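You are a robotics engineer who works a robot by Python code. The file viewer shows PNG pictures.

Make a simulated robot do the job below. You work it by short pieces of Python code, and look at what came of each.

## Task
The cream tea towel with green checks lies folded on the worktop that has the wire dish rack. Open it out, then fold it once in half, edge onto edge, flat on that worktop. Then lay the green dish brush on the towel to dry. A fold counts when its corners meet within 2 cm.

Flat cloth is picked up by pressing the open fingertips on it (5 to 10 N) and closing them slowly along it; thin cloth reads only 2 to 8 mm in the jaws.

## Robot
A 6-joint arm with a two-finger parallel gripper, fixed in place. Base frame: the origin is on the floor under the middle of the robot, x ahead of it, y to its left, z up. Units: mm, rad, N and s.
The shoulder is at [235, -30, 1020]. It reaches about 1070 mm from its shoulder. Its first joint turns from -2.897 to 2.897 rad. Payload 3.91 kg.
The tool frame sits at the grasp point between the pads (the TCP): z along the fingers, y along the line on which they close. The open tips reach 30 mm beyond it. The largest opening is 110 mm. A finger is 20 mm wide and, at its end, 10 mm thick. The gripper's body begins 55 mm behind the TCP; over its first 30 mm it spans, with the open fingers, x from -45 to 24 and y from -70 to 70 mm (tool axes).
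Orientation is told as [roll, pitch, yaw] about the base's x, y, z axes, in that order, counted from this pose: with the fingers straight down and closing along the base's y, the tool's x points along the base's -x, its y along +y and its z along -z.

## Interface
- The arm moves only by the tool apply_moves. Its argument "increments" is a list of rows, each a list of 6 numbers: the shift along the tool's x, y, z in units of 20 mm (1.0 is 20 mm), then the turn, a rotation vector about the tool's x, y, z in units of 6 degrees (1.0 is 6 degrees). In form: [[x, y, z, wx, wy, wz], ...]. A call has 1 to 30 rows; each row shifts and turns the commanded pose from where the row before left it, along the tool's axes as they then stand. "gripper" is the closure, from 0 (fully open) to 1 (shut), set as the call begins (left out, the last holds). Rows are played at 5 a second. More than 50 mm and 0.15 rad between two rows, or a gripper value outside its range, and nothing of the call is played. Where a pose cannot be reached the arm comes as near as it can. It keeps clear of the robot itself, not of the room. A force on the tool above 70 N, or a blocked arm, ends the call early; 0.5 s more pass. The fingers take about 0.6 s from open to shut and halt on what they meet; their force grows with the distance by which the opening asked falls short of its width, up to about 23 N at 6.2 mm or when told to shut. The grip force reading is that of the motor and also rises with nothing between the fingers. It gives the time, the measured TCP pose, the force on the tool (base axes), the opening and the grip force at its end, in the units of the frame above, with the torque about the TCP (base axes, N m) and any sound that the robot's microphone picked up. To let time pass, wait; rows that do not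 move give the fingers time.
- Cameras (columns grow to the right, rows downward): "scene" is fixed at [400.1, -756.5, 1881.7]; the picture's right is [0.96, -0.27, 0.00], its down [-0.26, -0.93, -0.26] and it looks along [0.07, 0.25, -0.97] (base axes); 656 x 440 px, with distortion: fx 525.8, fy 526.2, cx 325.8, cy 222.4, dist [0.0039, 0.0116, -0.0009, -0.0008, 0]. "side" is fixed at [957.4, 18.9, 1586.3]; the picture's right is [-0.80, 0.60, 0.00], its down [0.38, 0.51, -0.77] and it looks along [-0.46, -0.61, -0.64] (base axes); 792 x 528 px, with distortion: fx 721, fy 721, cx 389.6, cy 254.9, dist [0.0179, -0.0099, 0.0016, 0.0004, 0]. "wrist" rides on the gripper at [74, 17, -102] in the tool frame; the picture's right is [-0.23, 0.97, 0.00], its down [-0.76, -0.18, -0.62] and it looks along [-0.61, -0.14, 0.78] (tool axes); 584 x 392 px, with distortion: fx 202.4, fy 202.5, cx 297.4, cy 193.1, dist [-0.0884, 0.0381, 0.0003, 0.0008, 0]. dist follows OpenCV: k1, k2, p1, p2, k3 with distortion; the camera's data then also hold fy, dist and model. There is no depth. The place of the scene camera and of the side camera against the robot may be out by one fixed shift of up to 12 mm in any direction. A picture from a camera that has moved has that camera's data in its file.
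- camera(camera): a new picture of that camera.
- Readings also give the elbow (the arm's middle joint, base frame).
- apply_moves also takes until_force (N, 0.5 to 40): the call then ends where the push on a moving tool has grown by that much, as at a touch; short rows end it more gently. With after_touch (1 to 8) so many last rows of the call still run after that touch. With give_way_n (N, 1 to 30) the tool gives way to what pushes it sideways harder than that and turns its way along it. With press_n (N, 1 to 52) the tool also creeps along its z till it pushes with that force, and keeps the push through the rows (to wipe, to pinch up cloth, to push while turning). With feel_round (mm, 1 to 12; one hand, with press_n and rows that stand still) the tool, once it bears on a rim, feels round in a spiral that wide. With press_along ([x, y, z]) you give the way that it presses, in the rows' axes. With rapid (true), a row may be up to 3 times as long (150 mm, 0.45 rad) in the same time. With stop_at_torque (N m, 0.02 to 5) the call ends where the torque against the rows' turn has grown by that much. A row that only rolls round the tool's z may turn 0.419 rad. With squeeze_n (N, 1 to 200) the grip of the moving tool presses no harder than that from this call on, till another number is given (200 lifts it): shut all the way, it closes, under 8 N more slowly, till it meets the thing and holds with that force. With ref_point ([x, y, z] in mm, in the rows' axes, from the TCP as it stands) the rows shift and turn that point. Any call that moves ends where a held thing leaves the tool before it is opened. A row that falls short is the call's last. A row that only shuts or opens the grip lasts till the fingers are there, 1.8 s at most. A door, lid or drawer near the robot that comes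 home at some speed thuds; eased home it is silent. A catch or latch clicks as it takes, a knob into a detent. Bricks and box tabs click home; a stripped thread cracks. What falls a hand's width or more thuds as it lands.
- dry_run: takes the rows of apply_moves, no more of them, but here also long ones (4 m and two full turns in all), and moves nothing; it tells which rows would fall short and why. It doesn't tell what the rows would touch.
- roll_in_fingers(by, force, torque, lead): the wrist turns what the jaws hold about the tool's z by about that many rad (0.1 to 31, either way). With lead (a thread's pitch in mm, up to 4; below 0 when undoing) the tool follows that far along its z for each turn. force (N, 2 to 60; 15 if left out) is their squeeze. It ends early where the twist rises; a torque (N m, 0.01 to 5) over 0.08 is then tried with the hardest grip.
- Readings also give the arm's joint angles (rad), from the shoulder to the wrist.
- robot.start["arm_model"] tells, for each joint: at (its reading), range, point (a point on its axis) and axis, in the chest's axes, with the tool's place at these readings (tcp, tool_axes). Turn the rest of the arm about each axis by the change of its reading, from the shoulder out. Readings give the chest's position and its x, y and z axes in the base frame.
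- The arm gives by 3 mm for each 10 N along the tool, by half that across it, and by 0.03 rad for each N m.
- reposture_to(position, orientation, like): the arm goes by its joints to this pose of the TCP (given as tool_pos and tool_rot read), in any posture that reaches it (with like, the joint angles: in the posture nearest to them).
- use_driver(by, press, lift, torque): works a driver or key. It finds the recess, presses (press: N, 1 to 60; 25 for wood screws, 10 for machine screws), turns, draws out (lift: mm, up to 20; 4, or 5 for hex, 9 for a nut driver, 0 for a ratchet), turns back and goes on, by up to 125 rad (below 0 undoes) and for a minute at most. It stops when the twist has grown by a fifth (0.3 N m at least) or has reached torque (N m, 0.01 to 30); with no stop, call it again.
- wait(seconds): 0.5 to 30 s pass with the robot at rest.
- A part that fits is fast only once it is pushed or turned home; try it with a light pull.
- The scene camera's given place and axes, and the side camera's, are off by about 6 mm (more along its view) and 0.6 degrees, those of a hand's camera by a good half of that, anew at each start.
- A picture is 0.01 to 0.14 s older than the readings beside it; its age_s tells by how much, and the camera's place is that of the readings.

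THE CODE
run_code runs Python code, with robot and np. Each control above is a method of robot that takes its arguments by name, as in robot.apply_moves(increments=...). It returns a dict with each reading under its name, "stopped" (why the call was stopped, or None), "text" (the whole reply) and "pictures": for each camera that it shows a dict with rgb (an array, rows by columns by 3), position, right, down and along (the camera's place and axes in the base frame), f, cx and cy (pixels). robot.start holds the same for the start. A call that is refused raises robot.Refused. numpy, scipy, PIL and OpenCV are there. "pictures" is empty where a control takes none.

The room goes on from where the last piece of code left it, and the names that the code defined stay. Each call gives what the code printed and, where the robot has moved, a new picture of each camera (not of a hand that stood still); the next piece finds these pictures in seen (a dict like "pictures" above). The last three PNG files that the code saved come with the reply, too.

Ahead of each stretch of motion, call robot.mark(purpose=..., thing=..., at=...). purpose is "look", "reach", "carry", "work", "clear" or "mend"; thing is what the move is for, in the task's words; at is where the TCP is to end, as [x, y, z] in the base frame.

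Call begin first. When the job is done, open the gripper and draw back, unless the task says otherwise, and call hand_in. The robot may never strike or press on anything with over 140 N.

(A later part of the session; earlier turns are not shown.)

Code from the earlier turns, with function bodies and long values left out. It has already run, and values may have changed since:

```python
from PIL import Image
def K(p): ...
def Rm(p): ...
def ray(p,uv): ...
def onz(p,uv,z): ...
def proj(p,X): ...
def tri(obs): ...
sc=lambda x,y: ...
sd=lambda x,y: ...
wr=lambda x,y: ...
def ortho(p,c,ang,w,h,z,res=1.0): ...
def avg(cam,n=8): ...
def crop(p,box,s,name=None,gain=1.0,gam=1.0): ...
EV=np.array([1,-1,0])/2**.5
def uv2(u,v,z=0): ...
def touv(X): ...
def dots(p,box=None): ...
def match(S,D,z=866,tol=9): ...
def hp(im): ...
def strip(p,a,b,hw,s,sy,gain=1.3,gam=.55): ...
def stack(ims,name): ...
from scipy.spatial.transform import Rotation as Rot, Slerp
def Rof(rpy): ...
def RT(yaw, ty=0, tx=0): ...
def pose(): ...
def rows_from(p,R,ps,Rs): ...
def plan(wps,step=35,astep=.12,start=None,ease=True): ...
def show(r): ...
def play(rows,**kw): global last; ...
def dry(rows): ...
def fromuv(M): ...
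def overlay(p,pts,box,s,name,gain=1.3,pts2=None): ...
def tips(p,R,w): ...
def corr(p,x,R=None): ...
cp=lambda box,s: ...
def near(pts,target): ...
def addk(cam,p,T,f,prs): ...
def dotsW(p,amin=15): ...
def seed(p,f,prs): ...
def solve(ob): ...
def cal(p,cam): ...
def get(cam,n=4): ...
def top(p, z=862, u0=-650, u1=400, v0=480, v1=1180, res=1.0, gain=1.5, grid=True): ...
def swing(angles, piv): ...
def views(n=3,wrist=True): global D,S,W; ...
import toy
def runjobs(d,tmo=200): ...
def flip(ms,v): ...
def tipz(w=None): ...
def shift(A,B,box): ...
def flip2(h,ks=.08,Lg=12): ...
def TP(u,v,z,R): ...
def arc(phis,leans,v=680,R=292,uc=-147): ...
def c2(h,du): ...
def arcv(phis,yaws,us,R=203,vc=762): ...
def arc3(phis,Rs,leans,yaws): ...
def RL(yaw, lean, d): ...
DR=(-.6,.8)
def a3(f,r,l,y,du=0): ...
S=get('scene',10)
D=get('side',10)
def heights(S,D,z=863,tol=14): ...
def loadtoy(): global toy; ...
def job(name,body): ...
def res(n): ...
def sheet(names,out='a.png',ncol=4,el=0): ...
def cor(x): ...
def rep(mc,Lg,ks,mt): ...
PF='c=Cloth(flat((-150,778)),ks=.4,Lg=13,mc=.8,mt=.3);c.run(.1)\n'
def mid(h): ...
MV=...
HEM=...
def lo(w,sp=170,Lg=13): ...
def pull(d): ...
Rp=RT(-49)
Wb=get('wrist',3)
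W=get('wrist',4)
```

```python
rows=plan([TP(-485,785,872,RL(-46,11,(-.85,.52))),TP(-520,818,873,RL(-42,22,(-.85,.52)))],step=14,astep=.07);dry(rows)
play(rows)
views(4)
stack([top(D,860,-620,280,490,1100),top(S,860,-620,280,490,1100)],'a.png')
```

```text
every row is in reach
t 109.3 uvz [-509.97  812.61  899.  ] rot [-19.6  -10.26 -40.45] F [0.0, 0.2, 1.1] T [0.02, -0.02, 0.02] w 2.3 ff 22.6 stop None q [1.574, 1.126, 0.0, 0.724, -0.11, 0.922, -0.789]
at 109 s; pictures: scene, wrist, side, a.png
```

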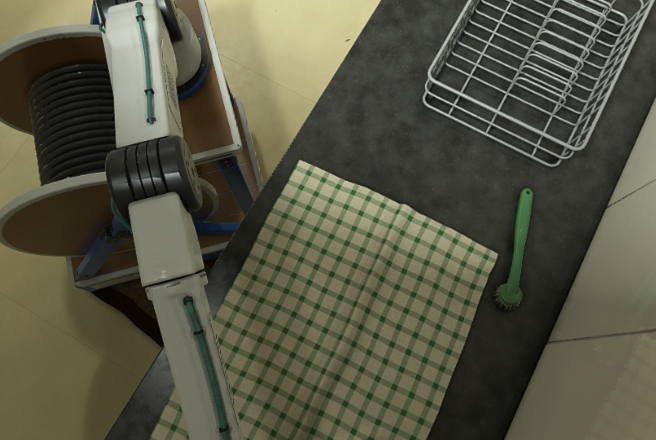

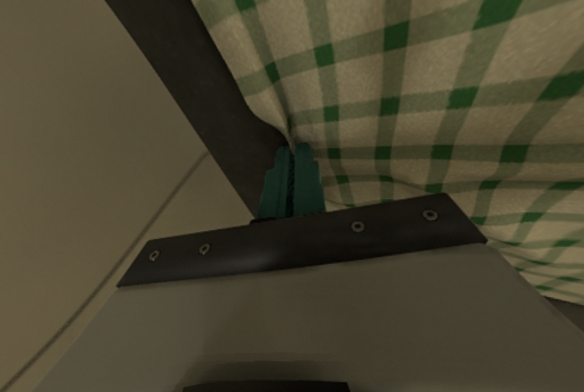

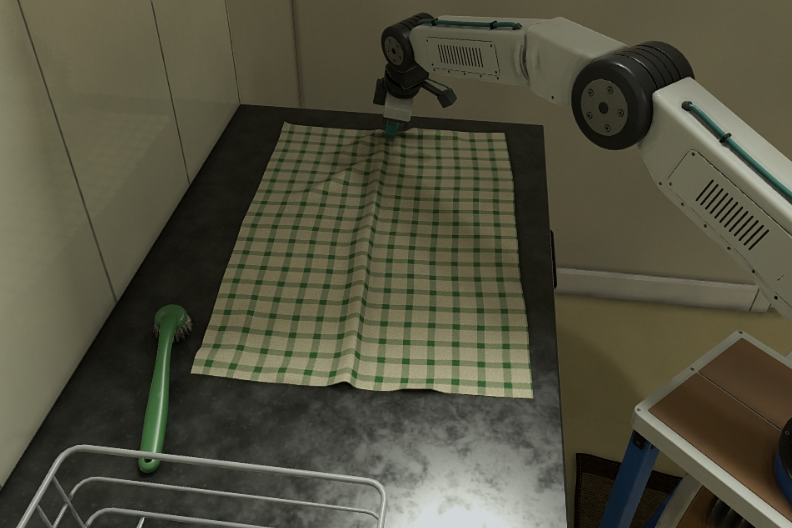

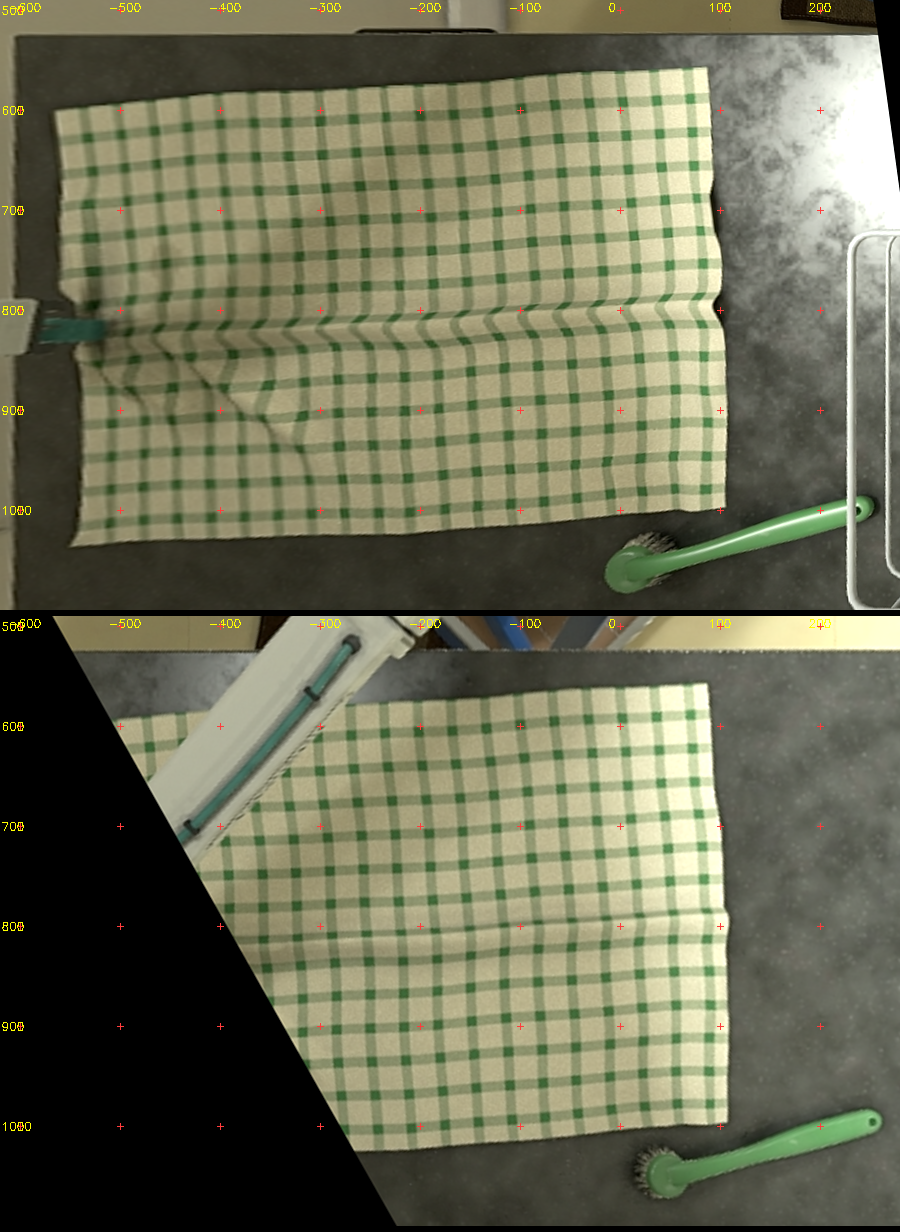

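```python
FP=[(30,45,-16,9),(90,78,-6,8),(170,98,12,7),(255,110,28,4),(350,113,38,1),(470,100,40,0),(545,52,40,0),(575,18,40,0)]
def fw(d,z,lu,lv,dv=0):
    R=Rot.from_rotvec(np.cross([0,0,-1.],EV)*np.radians(lv)).as_matrix()@RT(-41.5,0,lu)
    return TP(-520+d,820-d*41/583+dv,860+z,R)
rows=plan([fw(*a) for a in FP],step=30,astep=.1);print(len(rows));dry(rows)
J={'f1':lo([(-431+d*.985,z,lu) for d,z,lu,lv in FP],150),'f2':lo([(-431+d*.985,z*(.7 if d<300 else .85),lu) for d,z,lu,lv in FP],150)}
runjobs(J);sheet(list(J))
```

```text
29
would fall short: row 4, 5, 6, 7 (row 4: the arm is stretched; short by 5.0 mm and 0.087 rad; another posture of the arm reaches the last pose)
17 s
at 109 s; pictures: scene, wrist, side, a.png
```

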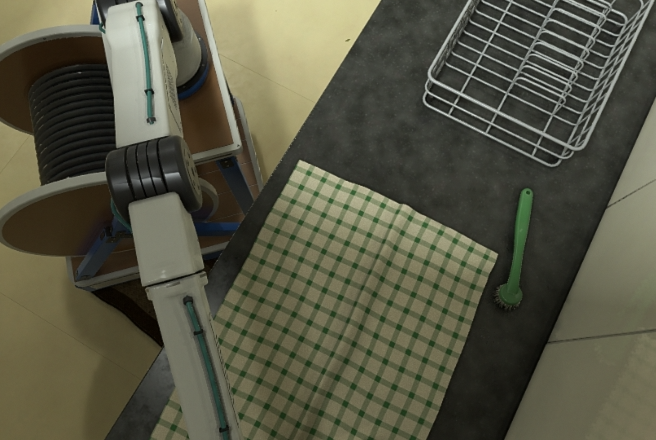

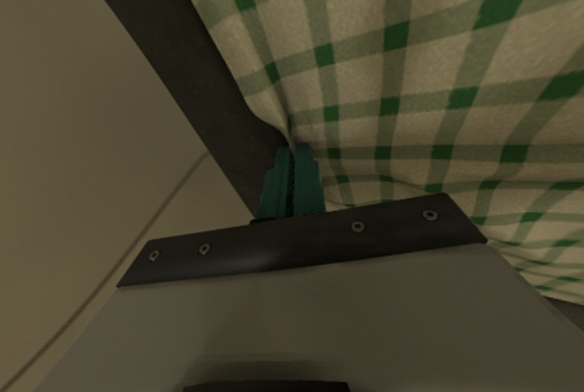

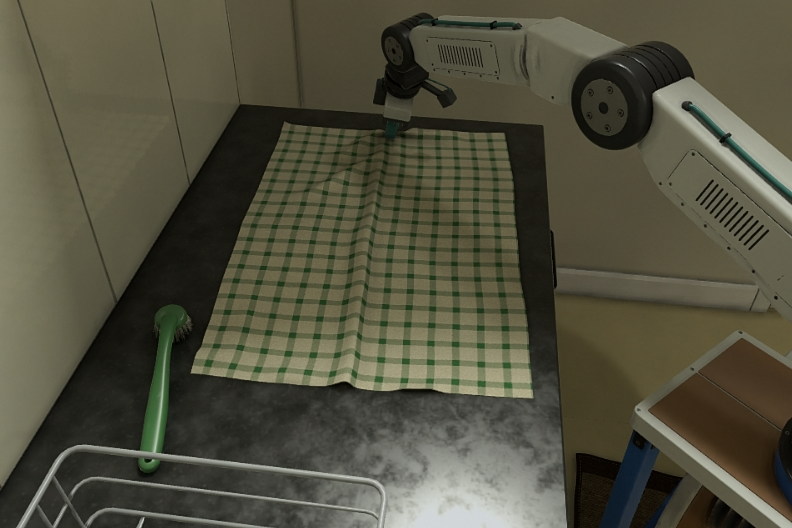

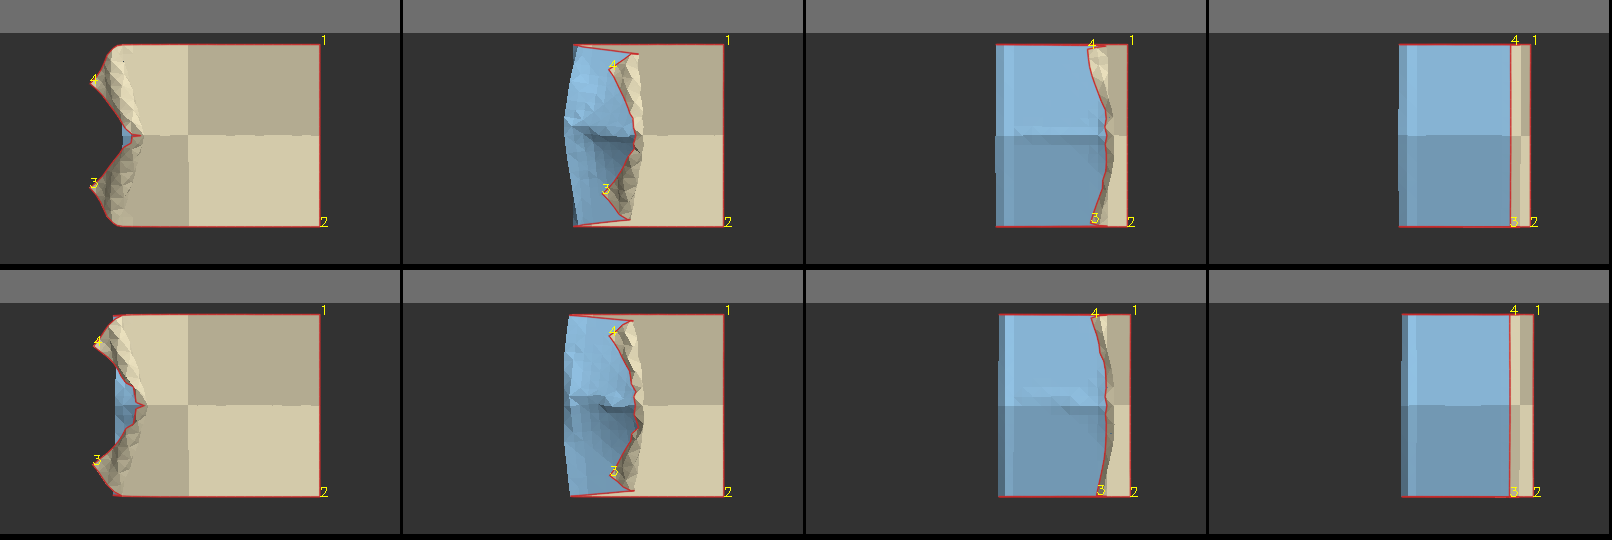

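```python
FP=[(30,42,-19,10),(90,70,-11,10),(170,88,3,9),(255,100,19,6),(350,105,34,2),(470,95,40,0),(545,50,40,0),(572,20,40,0)]
rows=plan([fw(*a) for a in FP],step=30,astep=.1);dry(rows)
robot.mark(purpose='work',thing='tea towel',at=fw(583,12,40,0)[0].tolist())
rows=plan([fw(*a) for a in FP[:5]],step=28,astep=.1)
assert 'every row' in robot.dry_run(increments=rows.tolist())['text']
play(rows)
views(4)
stack([top(S,862,-620,280,490,1100)],'a.png')
```

```text
would fall short: row 4, 5, 6, 7 (row 4: the arm is stretched; short by 4.0 mm and 0.087 rad; another posture of the arm reaches the last pose)
Traceback (most recent call last):
  File "code62", line 6, in <module>
    assert 'every row' in robot.dry_run(increments=rows.tolist())['text']
           ^^^^^^^^^^^^^^^^^^^^^^^^^^^^^^^^^^^^^^^^^^^^^^^^^^^^^^^^^^^^^^
AssertionError
at 109 s; pictures: scene, wrist, side
```

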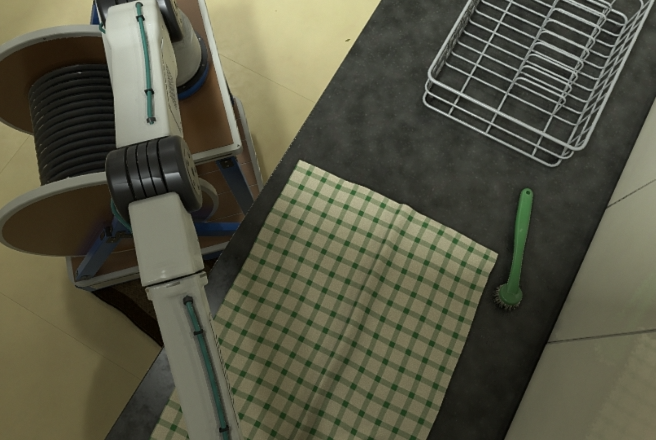

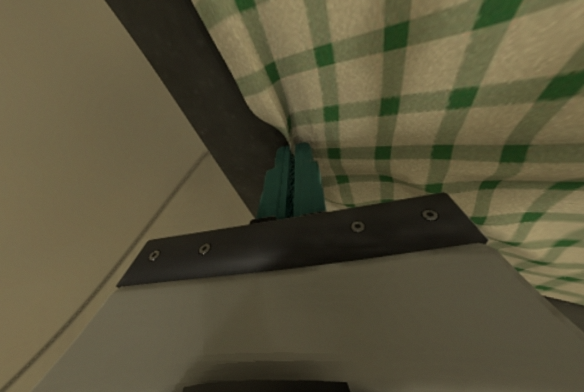

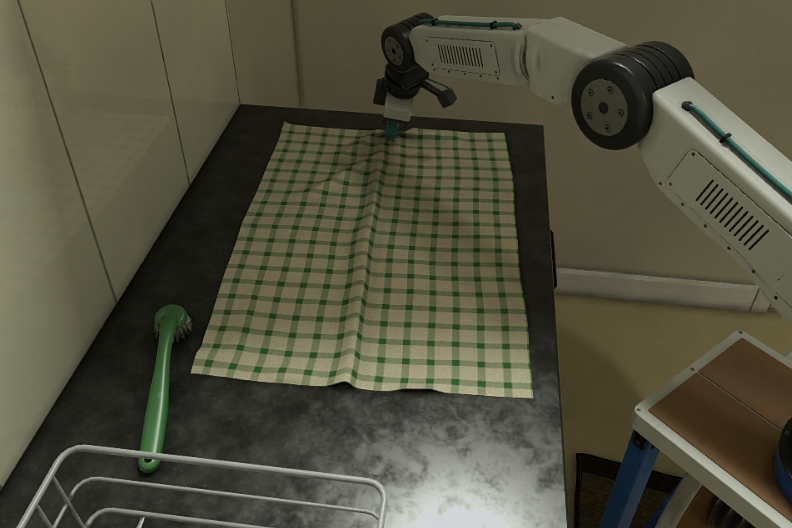

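```python
FP=[(30,40,25,7),(90,70,34,3),(170,88,40,0),(255,100,42,0),(350,105,42,0),(470,95,42,0),(545,50,42,0),(572,20,42,0)]
rows=plan([fw(*a) for a in FP],step=30,astep=.1);dry(rows)
rows=plan([fw(*a) for a in FP[:5]],step=28,astep=.1)
assert 'every row' in robot.dry_run(increments=rows.tolist())['text']
play(rows)
views(4)
stack([top(S,862,-620,280,490,1100)],'a.png')
```

```text
every row is in reach
t 113.0 uvz [-150.26  793.3   987.4 ] rot [-41.6    0.   -41.42] F [0.0, 0.2, 0.0] T [0.01, -0.03, 0.01] w 2.3 ff 23.6 stop None q [1.045, 0.527, 0.0, 1.702, -0.937, 0.897, 0.283]
at 113 s; pictures: scene, wrist, side, a.png
```

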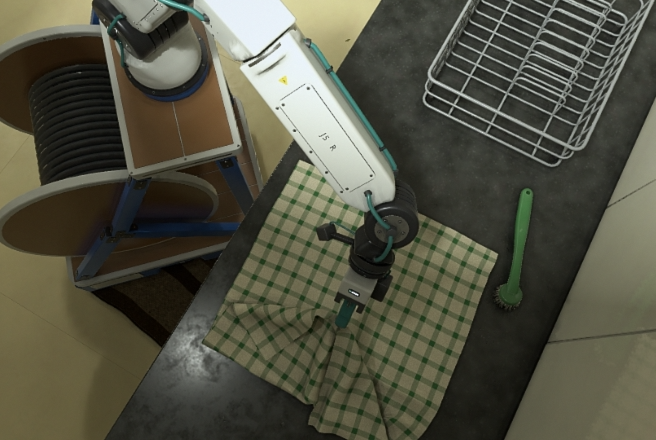

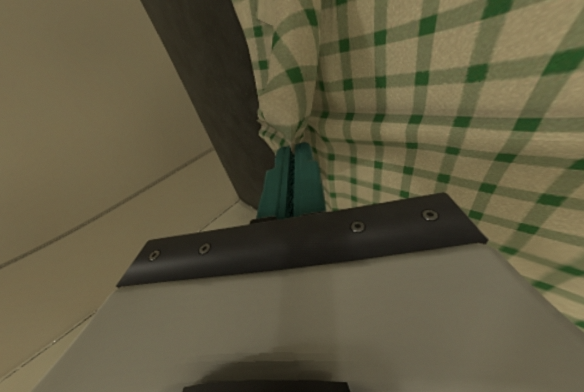

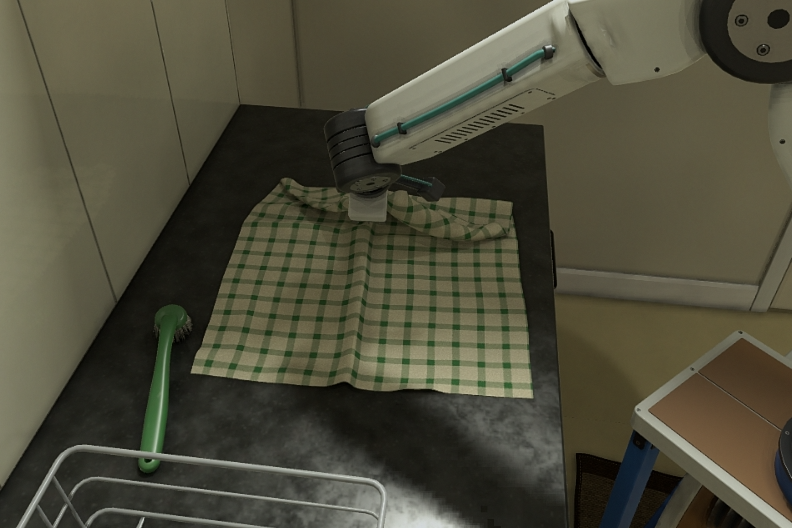

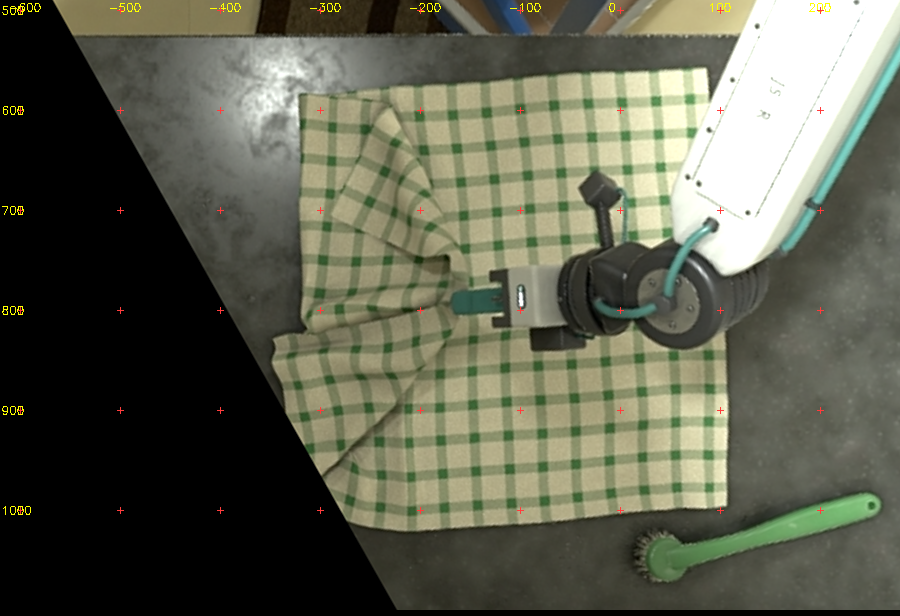

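```python
views(8)
stack([crop(S,(195,280,450,440),5,None,1.7,.9),crop(D,(235,160,530,260),4.3,None,1.7,.9)],'a.png')
crop(W,(215,0,375,160),4,'b.png',1.5,.9);
```

```text
at 113 s; pictures: a.png, b.png
```

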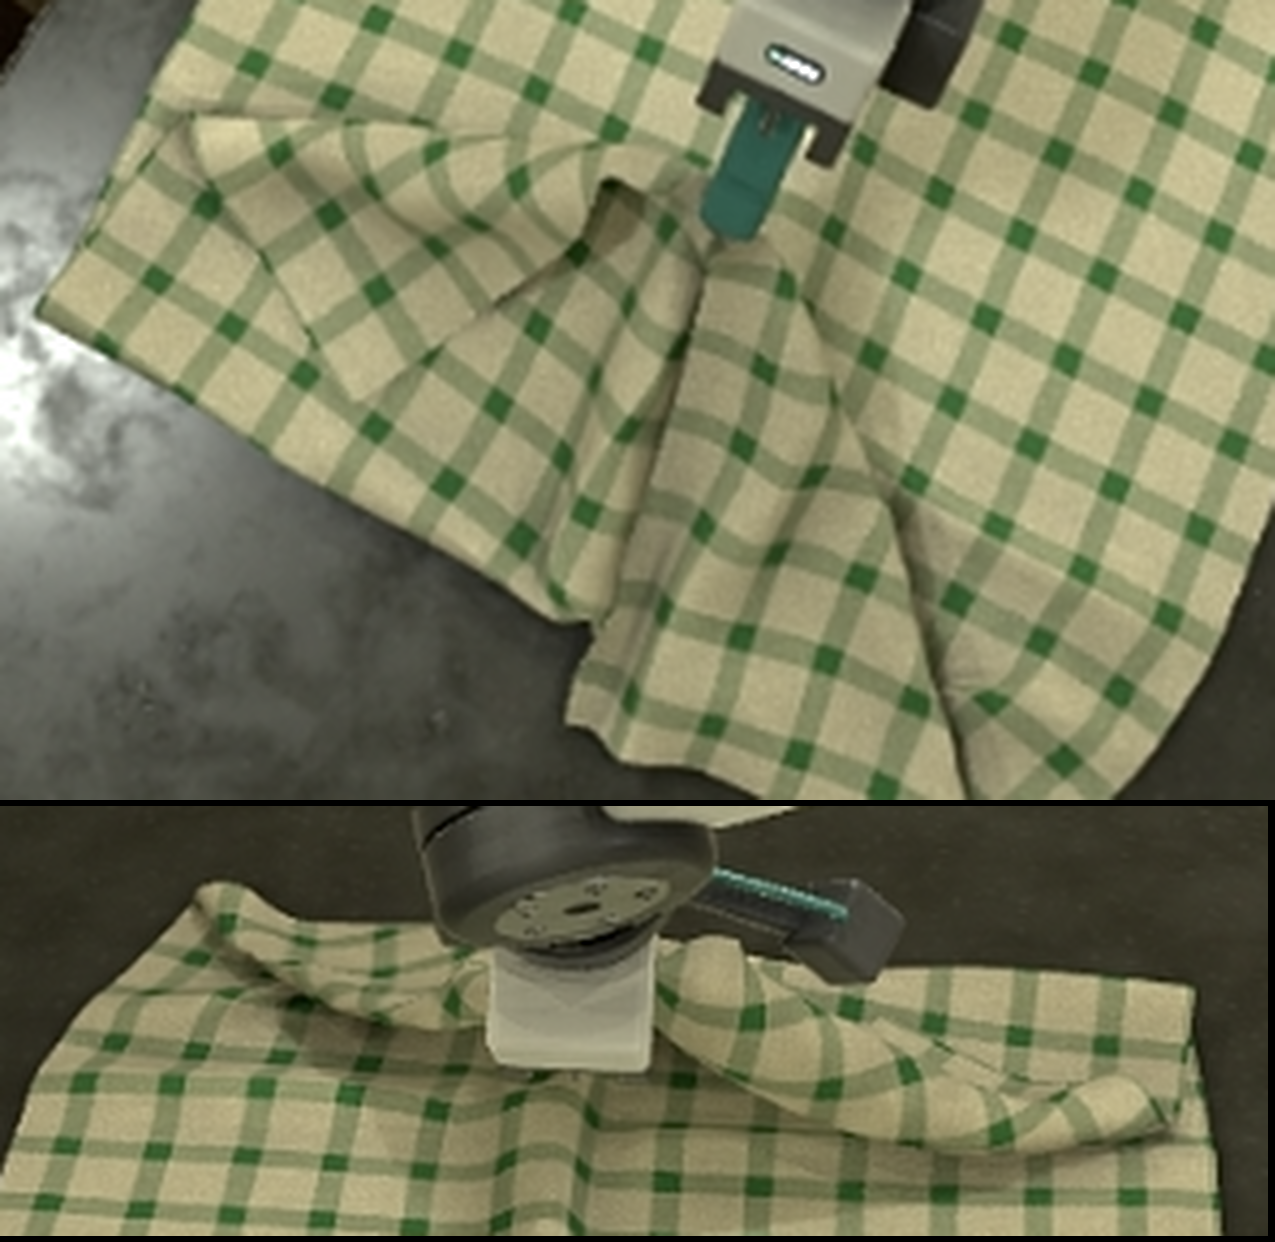

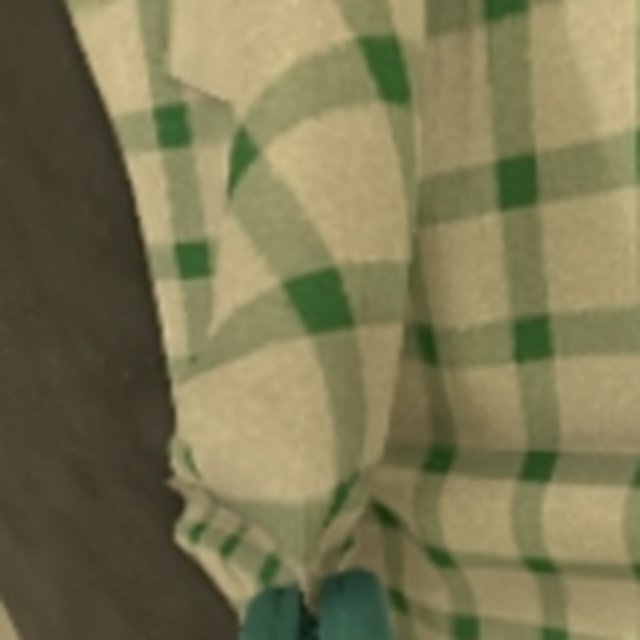

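```python
rows=plan([fw(440,95,42,0),fw(505,68,42,0),fw(548,36,42,0)],step=24,astep=.1)
play(rows)
views(4)
stack([top(S,864,-380,280,490,1100,res=.75)],'a.png')
```

```text
t 115.8 uvz [ 47.02 779.02 915.5 ] rot [-42.17  -0.34 -41.37] F [-0.5, -0.6, 0.2] T [0.02, -0.01, 0.02] w 2.3 ff 23.5 stop None q [0.716, 0.567, 0.0, 1.843, -0.934, 0.988, 0.648]
at 116 s; pictures: scene, wrist, side, a.png
```

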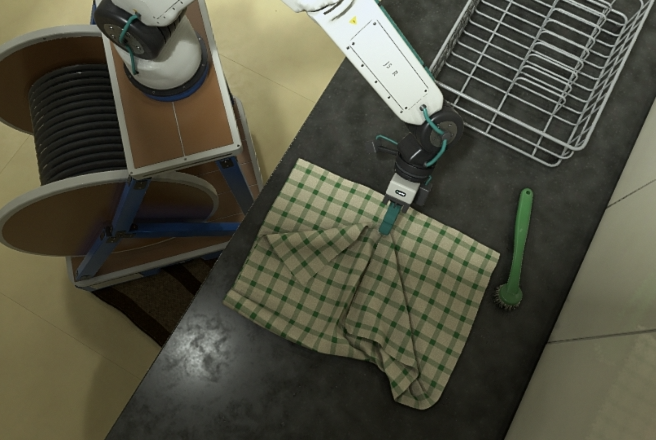

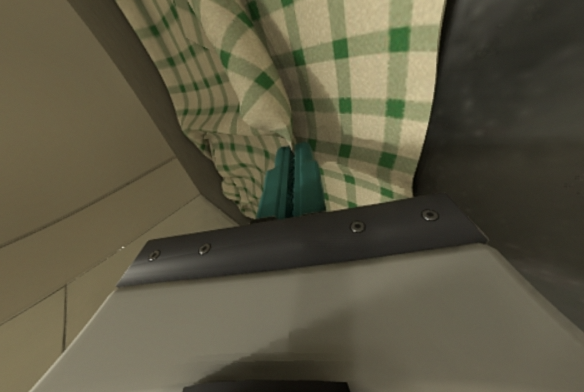

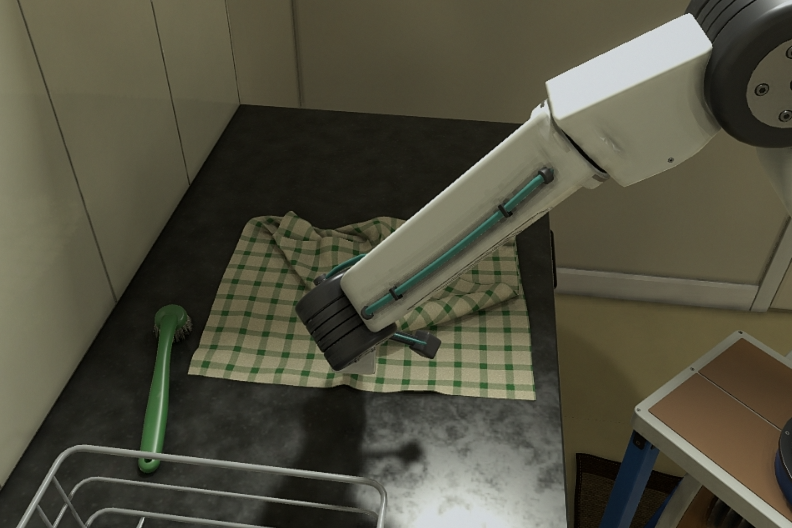

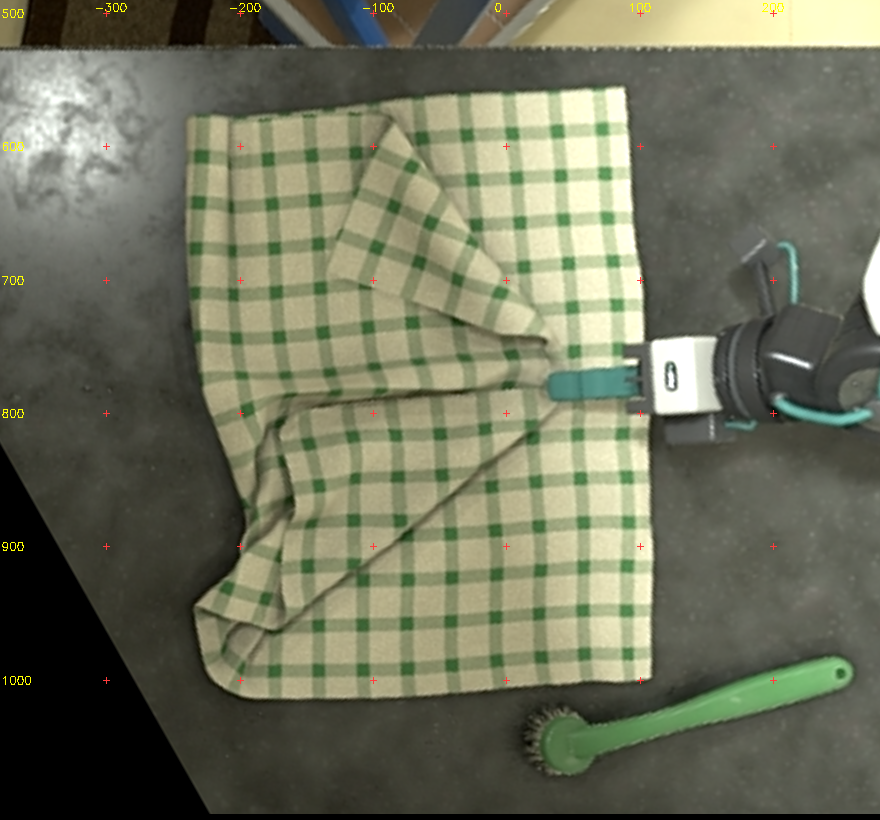

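```python
views(8)
stack([top(S,868,-270,-60,760,1030,res=.3,grid=False),crop(D,(235,200,385,295),6.5,None,1.9,.9)],'a.png')
```

```text
at 116 s; pictures: a.png
```

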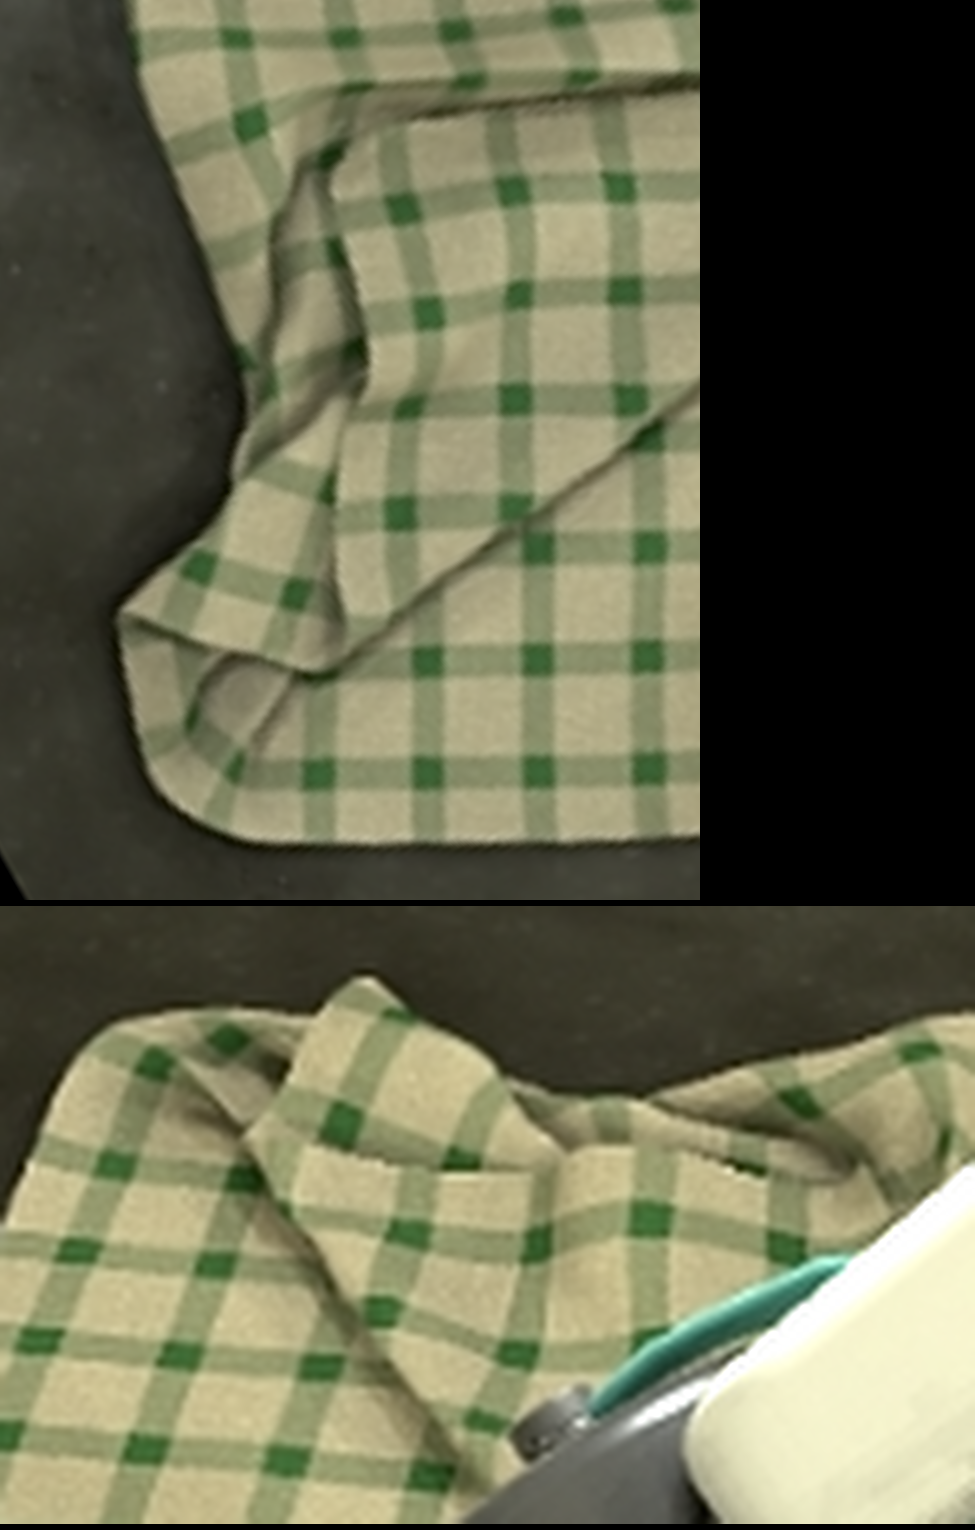

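```python
def lo2(Lg,ks,hs): return PF.replace('Lg=13',f'Lg={Lg}').replace('ks=.4',f'ks={ks}')+MV+HEM+f'mv([(-281,0),(-305,0),(-328,0)],{[(-431+d*.985,z*hs,lu) for d,z,lu,lv in FP]},150,snaps=1)'
J={'g1':lo2(8,.3,1),'g2':lo2(9,.1,1.2),'g3':lo2(10,.3,1.8),'g4':lo2(9,.2,2.4)};ks=list(J)
for i in range(0,4,2): runjobs({k:J[k] for k in ks[i:i+2]})
Image.fromarray(np.hstack([toy.draw(res(n)[0],res=1.7)[:,180:520] for n in ks])).save('a.png')
```

```text
15 s
17 s
at 116 s; pictures: a.png
```

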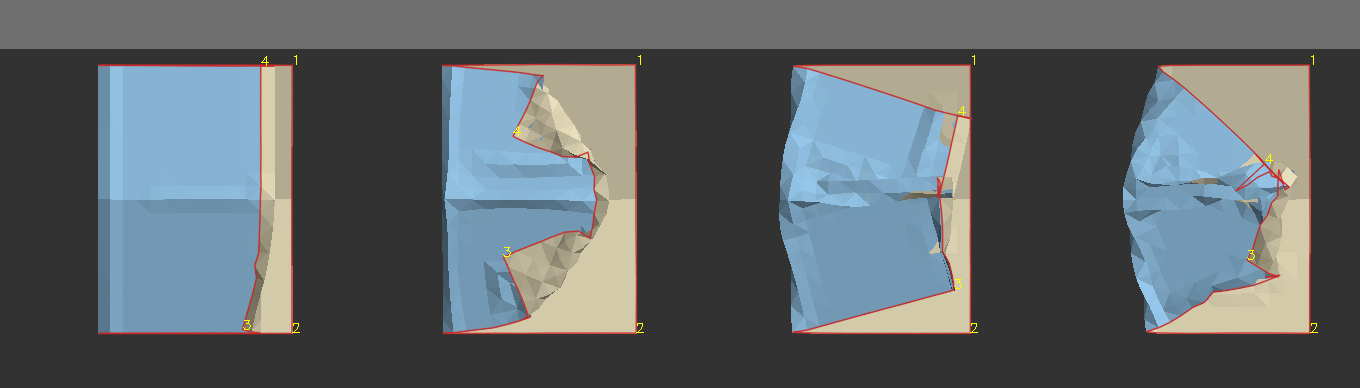

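```python
play(plan([fw(570,22,42,0),fw(581,17,42,0)],step=14))
robot.mark(purpose='clear',thing='tea towel',at=uv2(100,780,950).tolist())
play([[0]*6,[0,0,-.15,0,0,0],[0,0,-.4,0,0,0]],gripper=1-22/110,squeeze_n=200)
play(plan([TP(96,778,912,RT(-41.5,0,36)),TP(85,778,960,RT(-43,0,18))],step=26,astep=.1))
views(6)
stack([top(S,864,-380,280,490,1100,res=.75)],'a.png')
```

```text
t 117.4 uvz [ 81.32 778.1  901.8 ] rot [-41.94   0.57 -41.31] F [0.3, 0.5, -0.2] T [0.02, 0.0, 0.03] w 2.3 ff 22.3 stop None q [0.66, 0.595, 0.0, 1.836, -0.908, 1.009, 0.681]
t 118.7 uvz [ 89.94 776.4  909.8 ] rot [-41.94   0.57 -41.31] F [0.3, 0.7, -0.4] T [0.02, -0.01, 0.02] w 22.3 ff 0.0 stop None q [0.646, 0.581, 0.0, 1.833, -0.892, 1.026, 0.672]
t 120.6 uvz [ 92.84 779.73 989.7 ] rot [-18.11  -0.34 -43.09] F [-0.4, 0.3, 0.6] T [0.01, 0.01, -0.03] w 22.3 ff 0.1 stop None q [0.766, 0.419, 0.0, 1.758, -0.382, 0.99, 0.206]
at 121 s; pictures: scene, wrist, side, a.png
```

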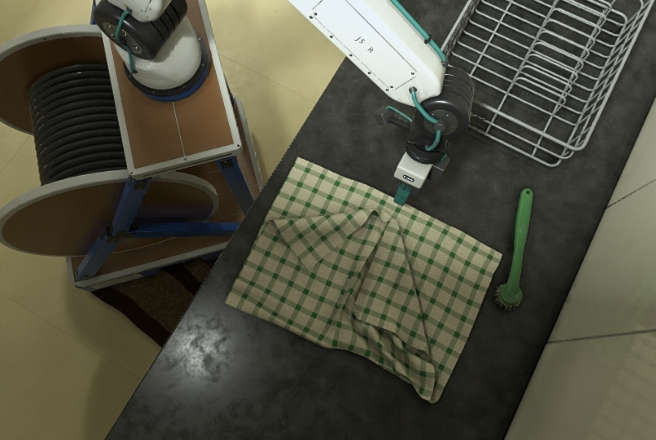

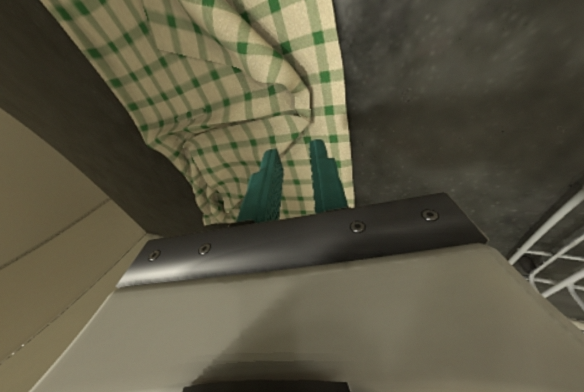

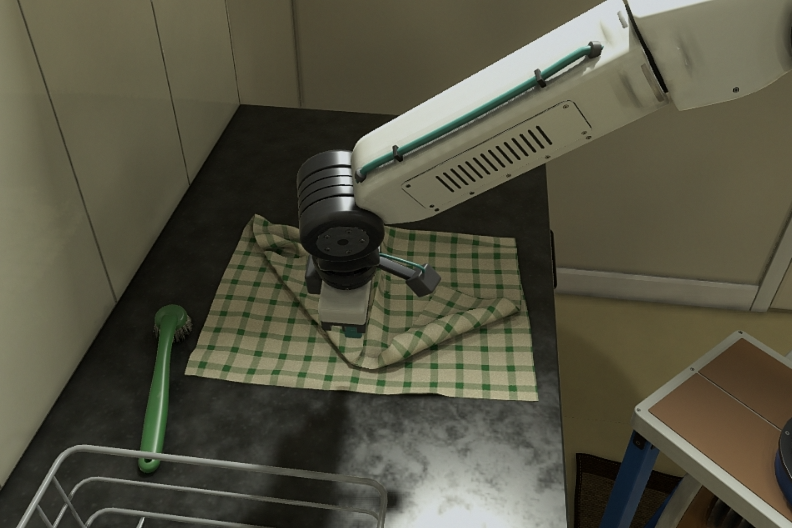

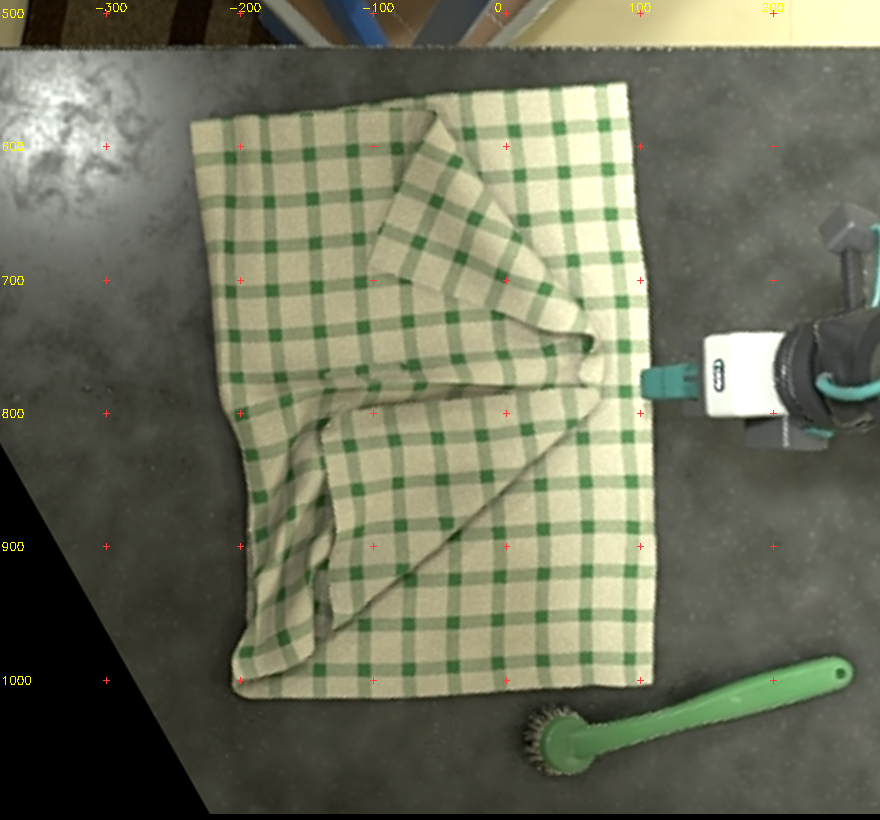

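```python
views(10)
Image.fromarray(np.hstack([top(S,870,-230,-40,740,1020,res=.3,gain=1.5),top(W,870,-230,-40,740,1020,res=.3,gain=1.4)])).save('a.png')
```

```text
at 121 s; pictures: a.png
```

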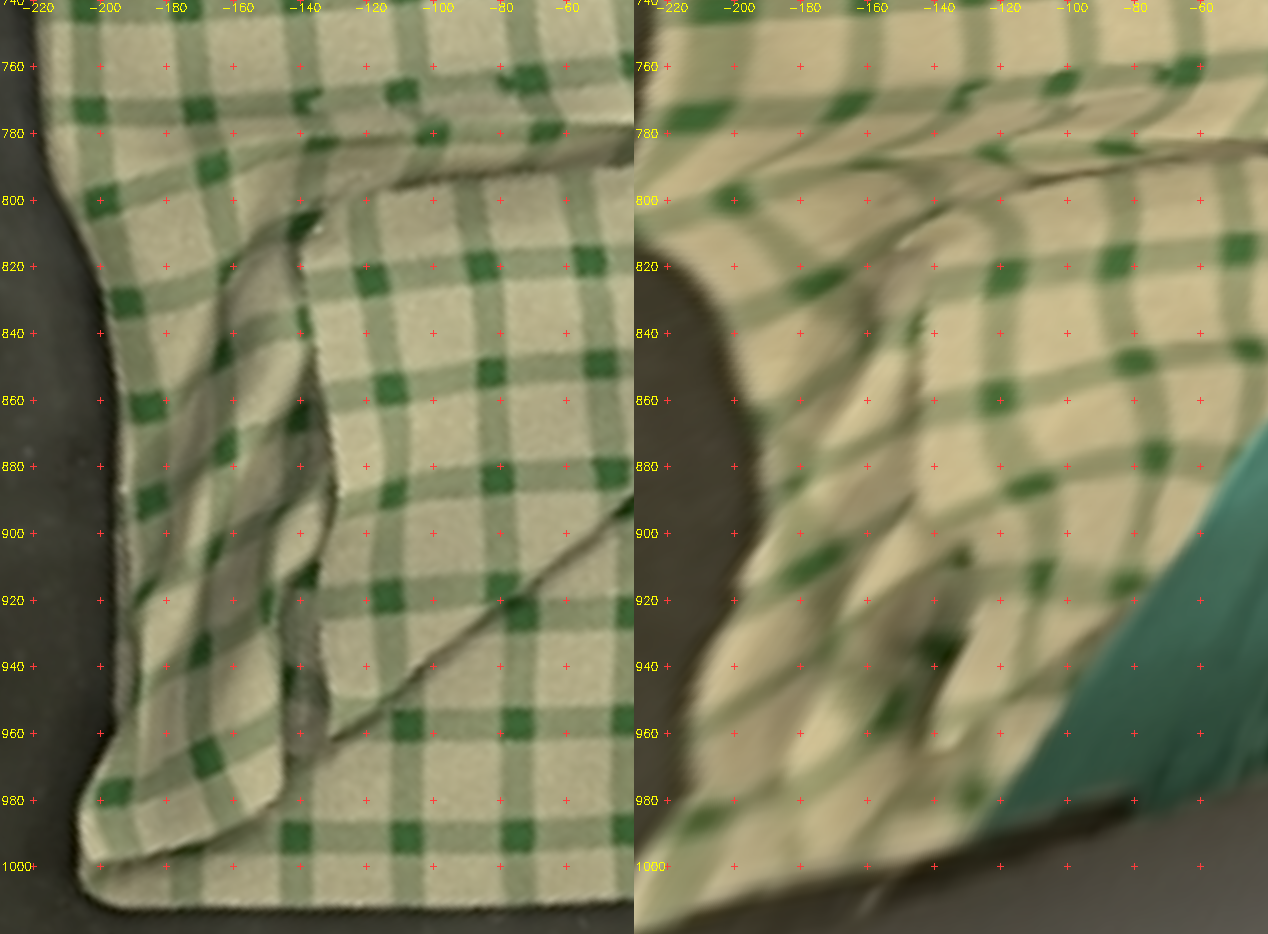

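```python
robot.mark(purpose='reach',thing='tea towel',at=uv2(-131,818,902).tolist())
play(plan([TP(-60,805,945,RT(-70,0,5)),TP(-131,818,902,RT(-85))],step=32,astep=.11),gripper=1-44/110)
Wp=W;Sp=S
views(8);print(tipz())
crop(W,(200,70,400,225),6,'a.png',1.5,.9)
crop(D,(300,215,420,300),8,'b.png',1.9,.9);
```

```text
t 123.1 uvz [-129.4   816.43  930.3 ] rot [ -0.34   0.06 -85.14] F [-0.9, -0.3, -0.2] T [-0.01, 0.0, 0.0] w 44.3 ff 0.0 stop None q [1.197, 0.675, 0.0, 1.459, -0.007, 1.011, 0.291]
[[-147.98  800.72  900.45]
 [-111.06  831.86  900.16]]
at 123 s; pictures: scene, wrist, side, a.png, b.png
```

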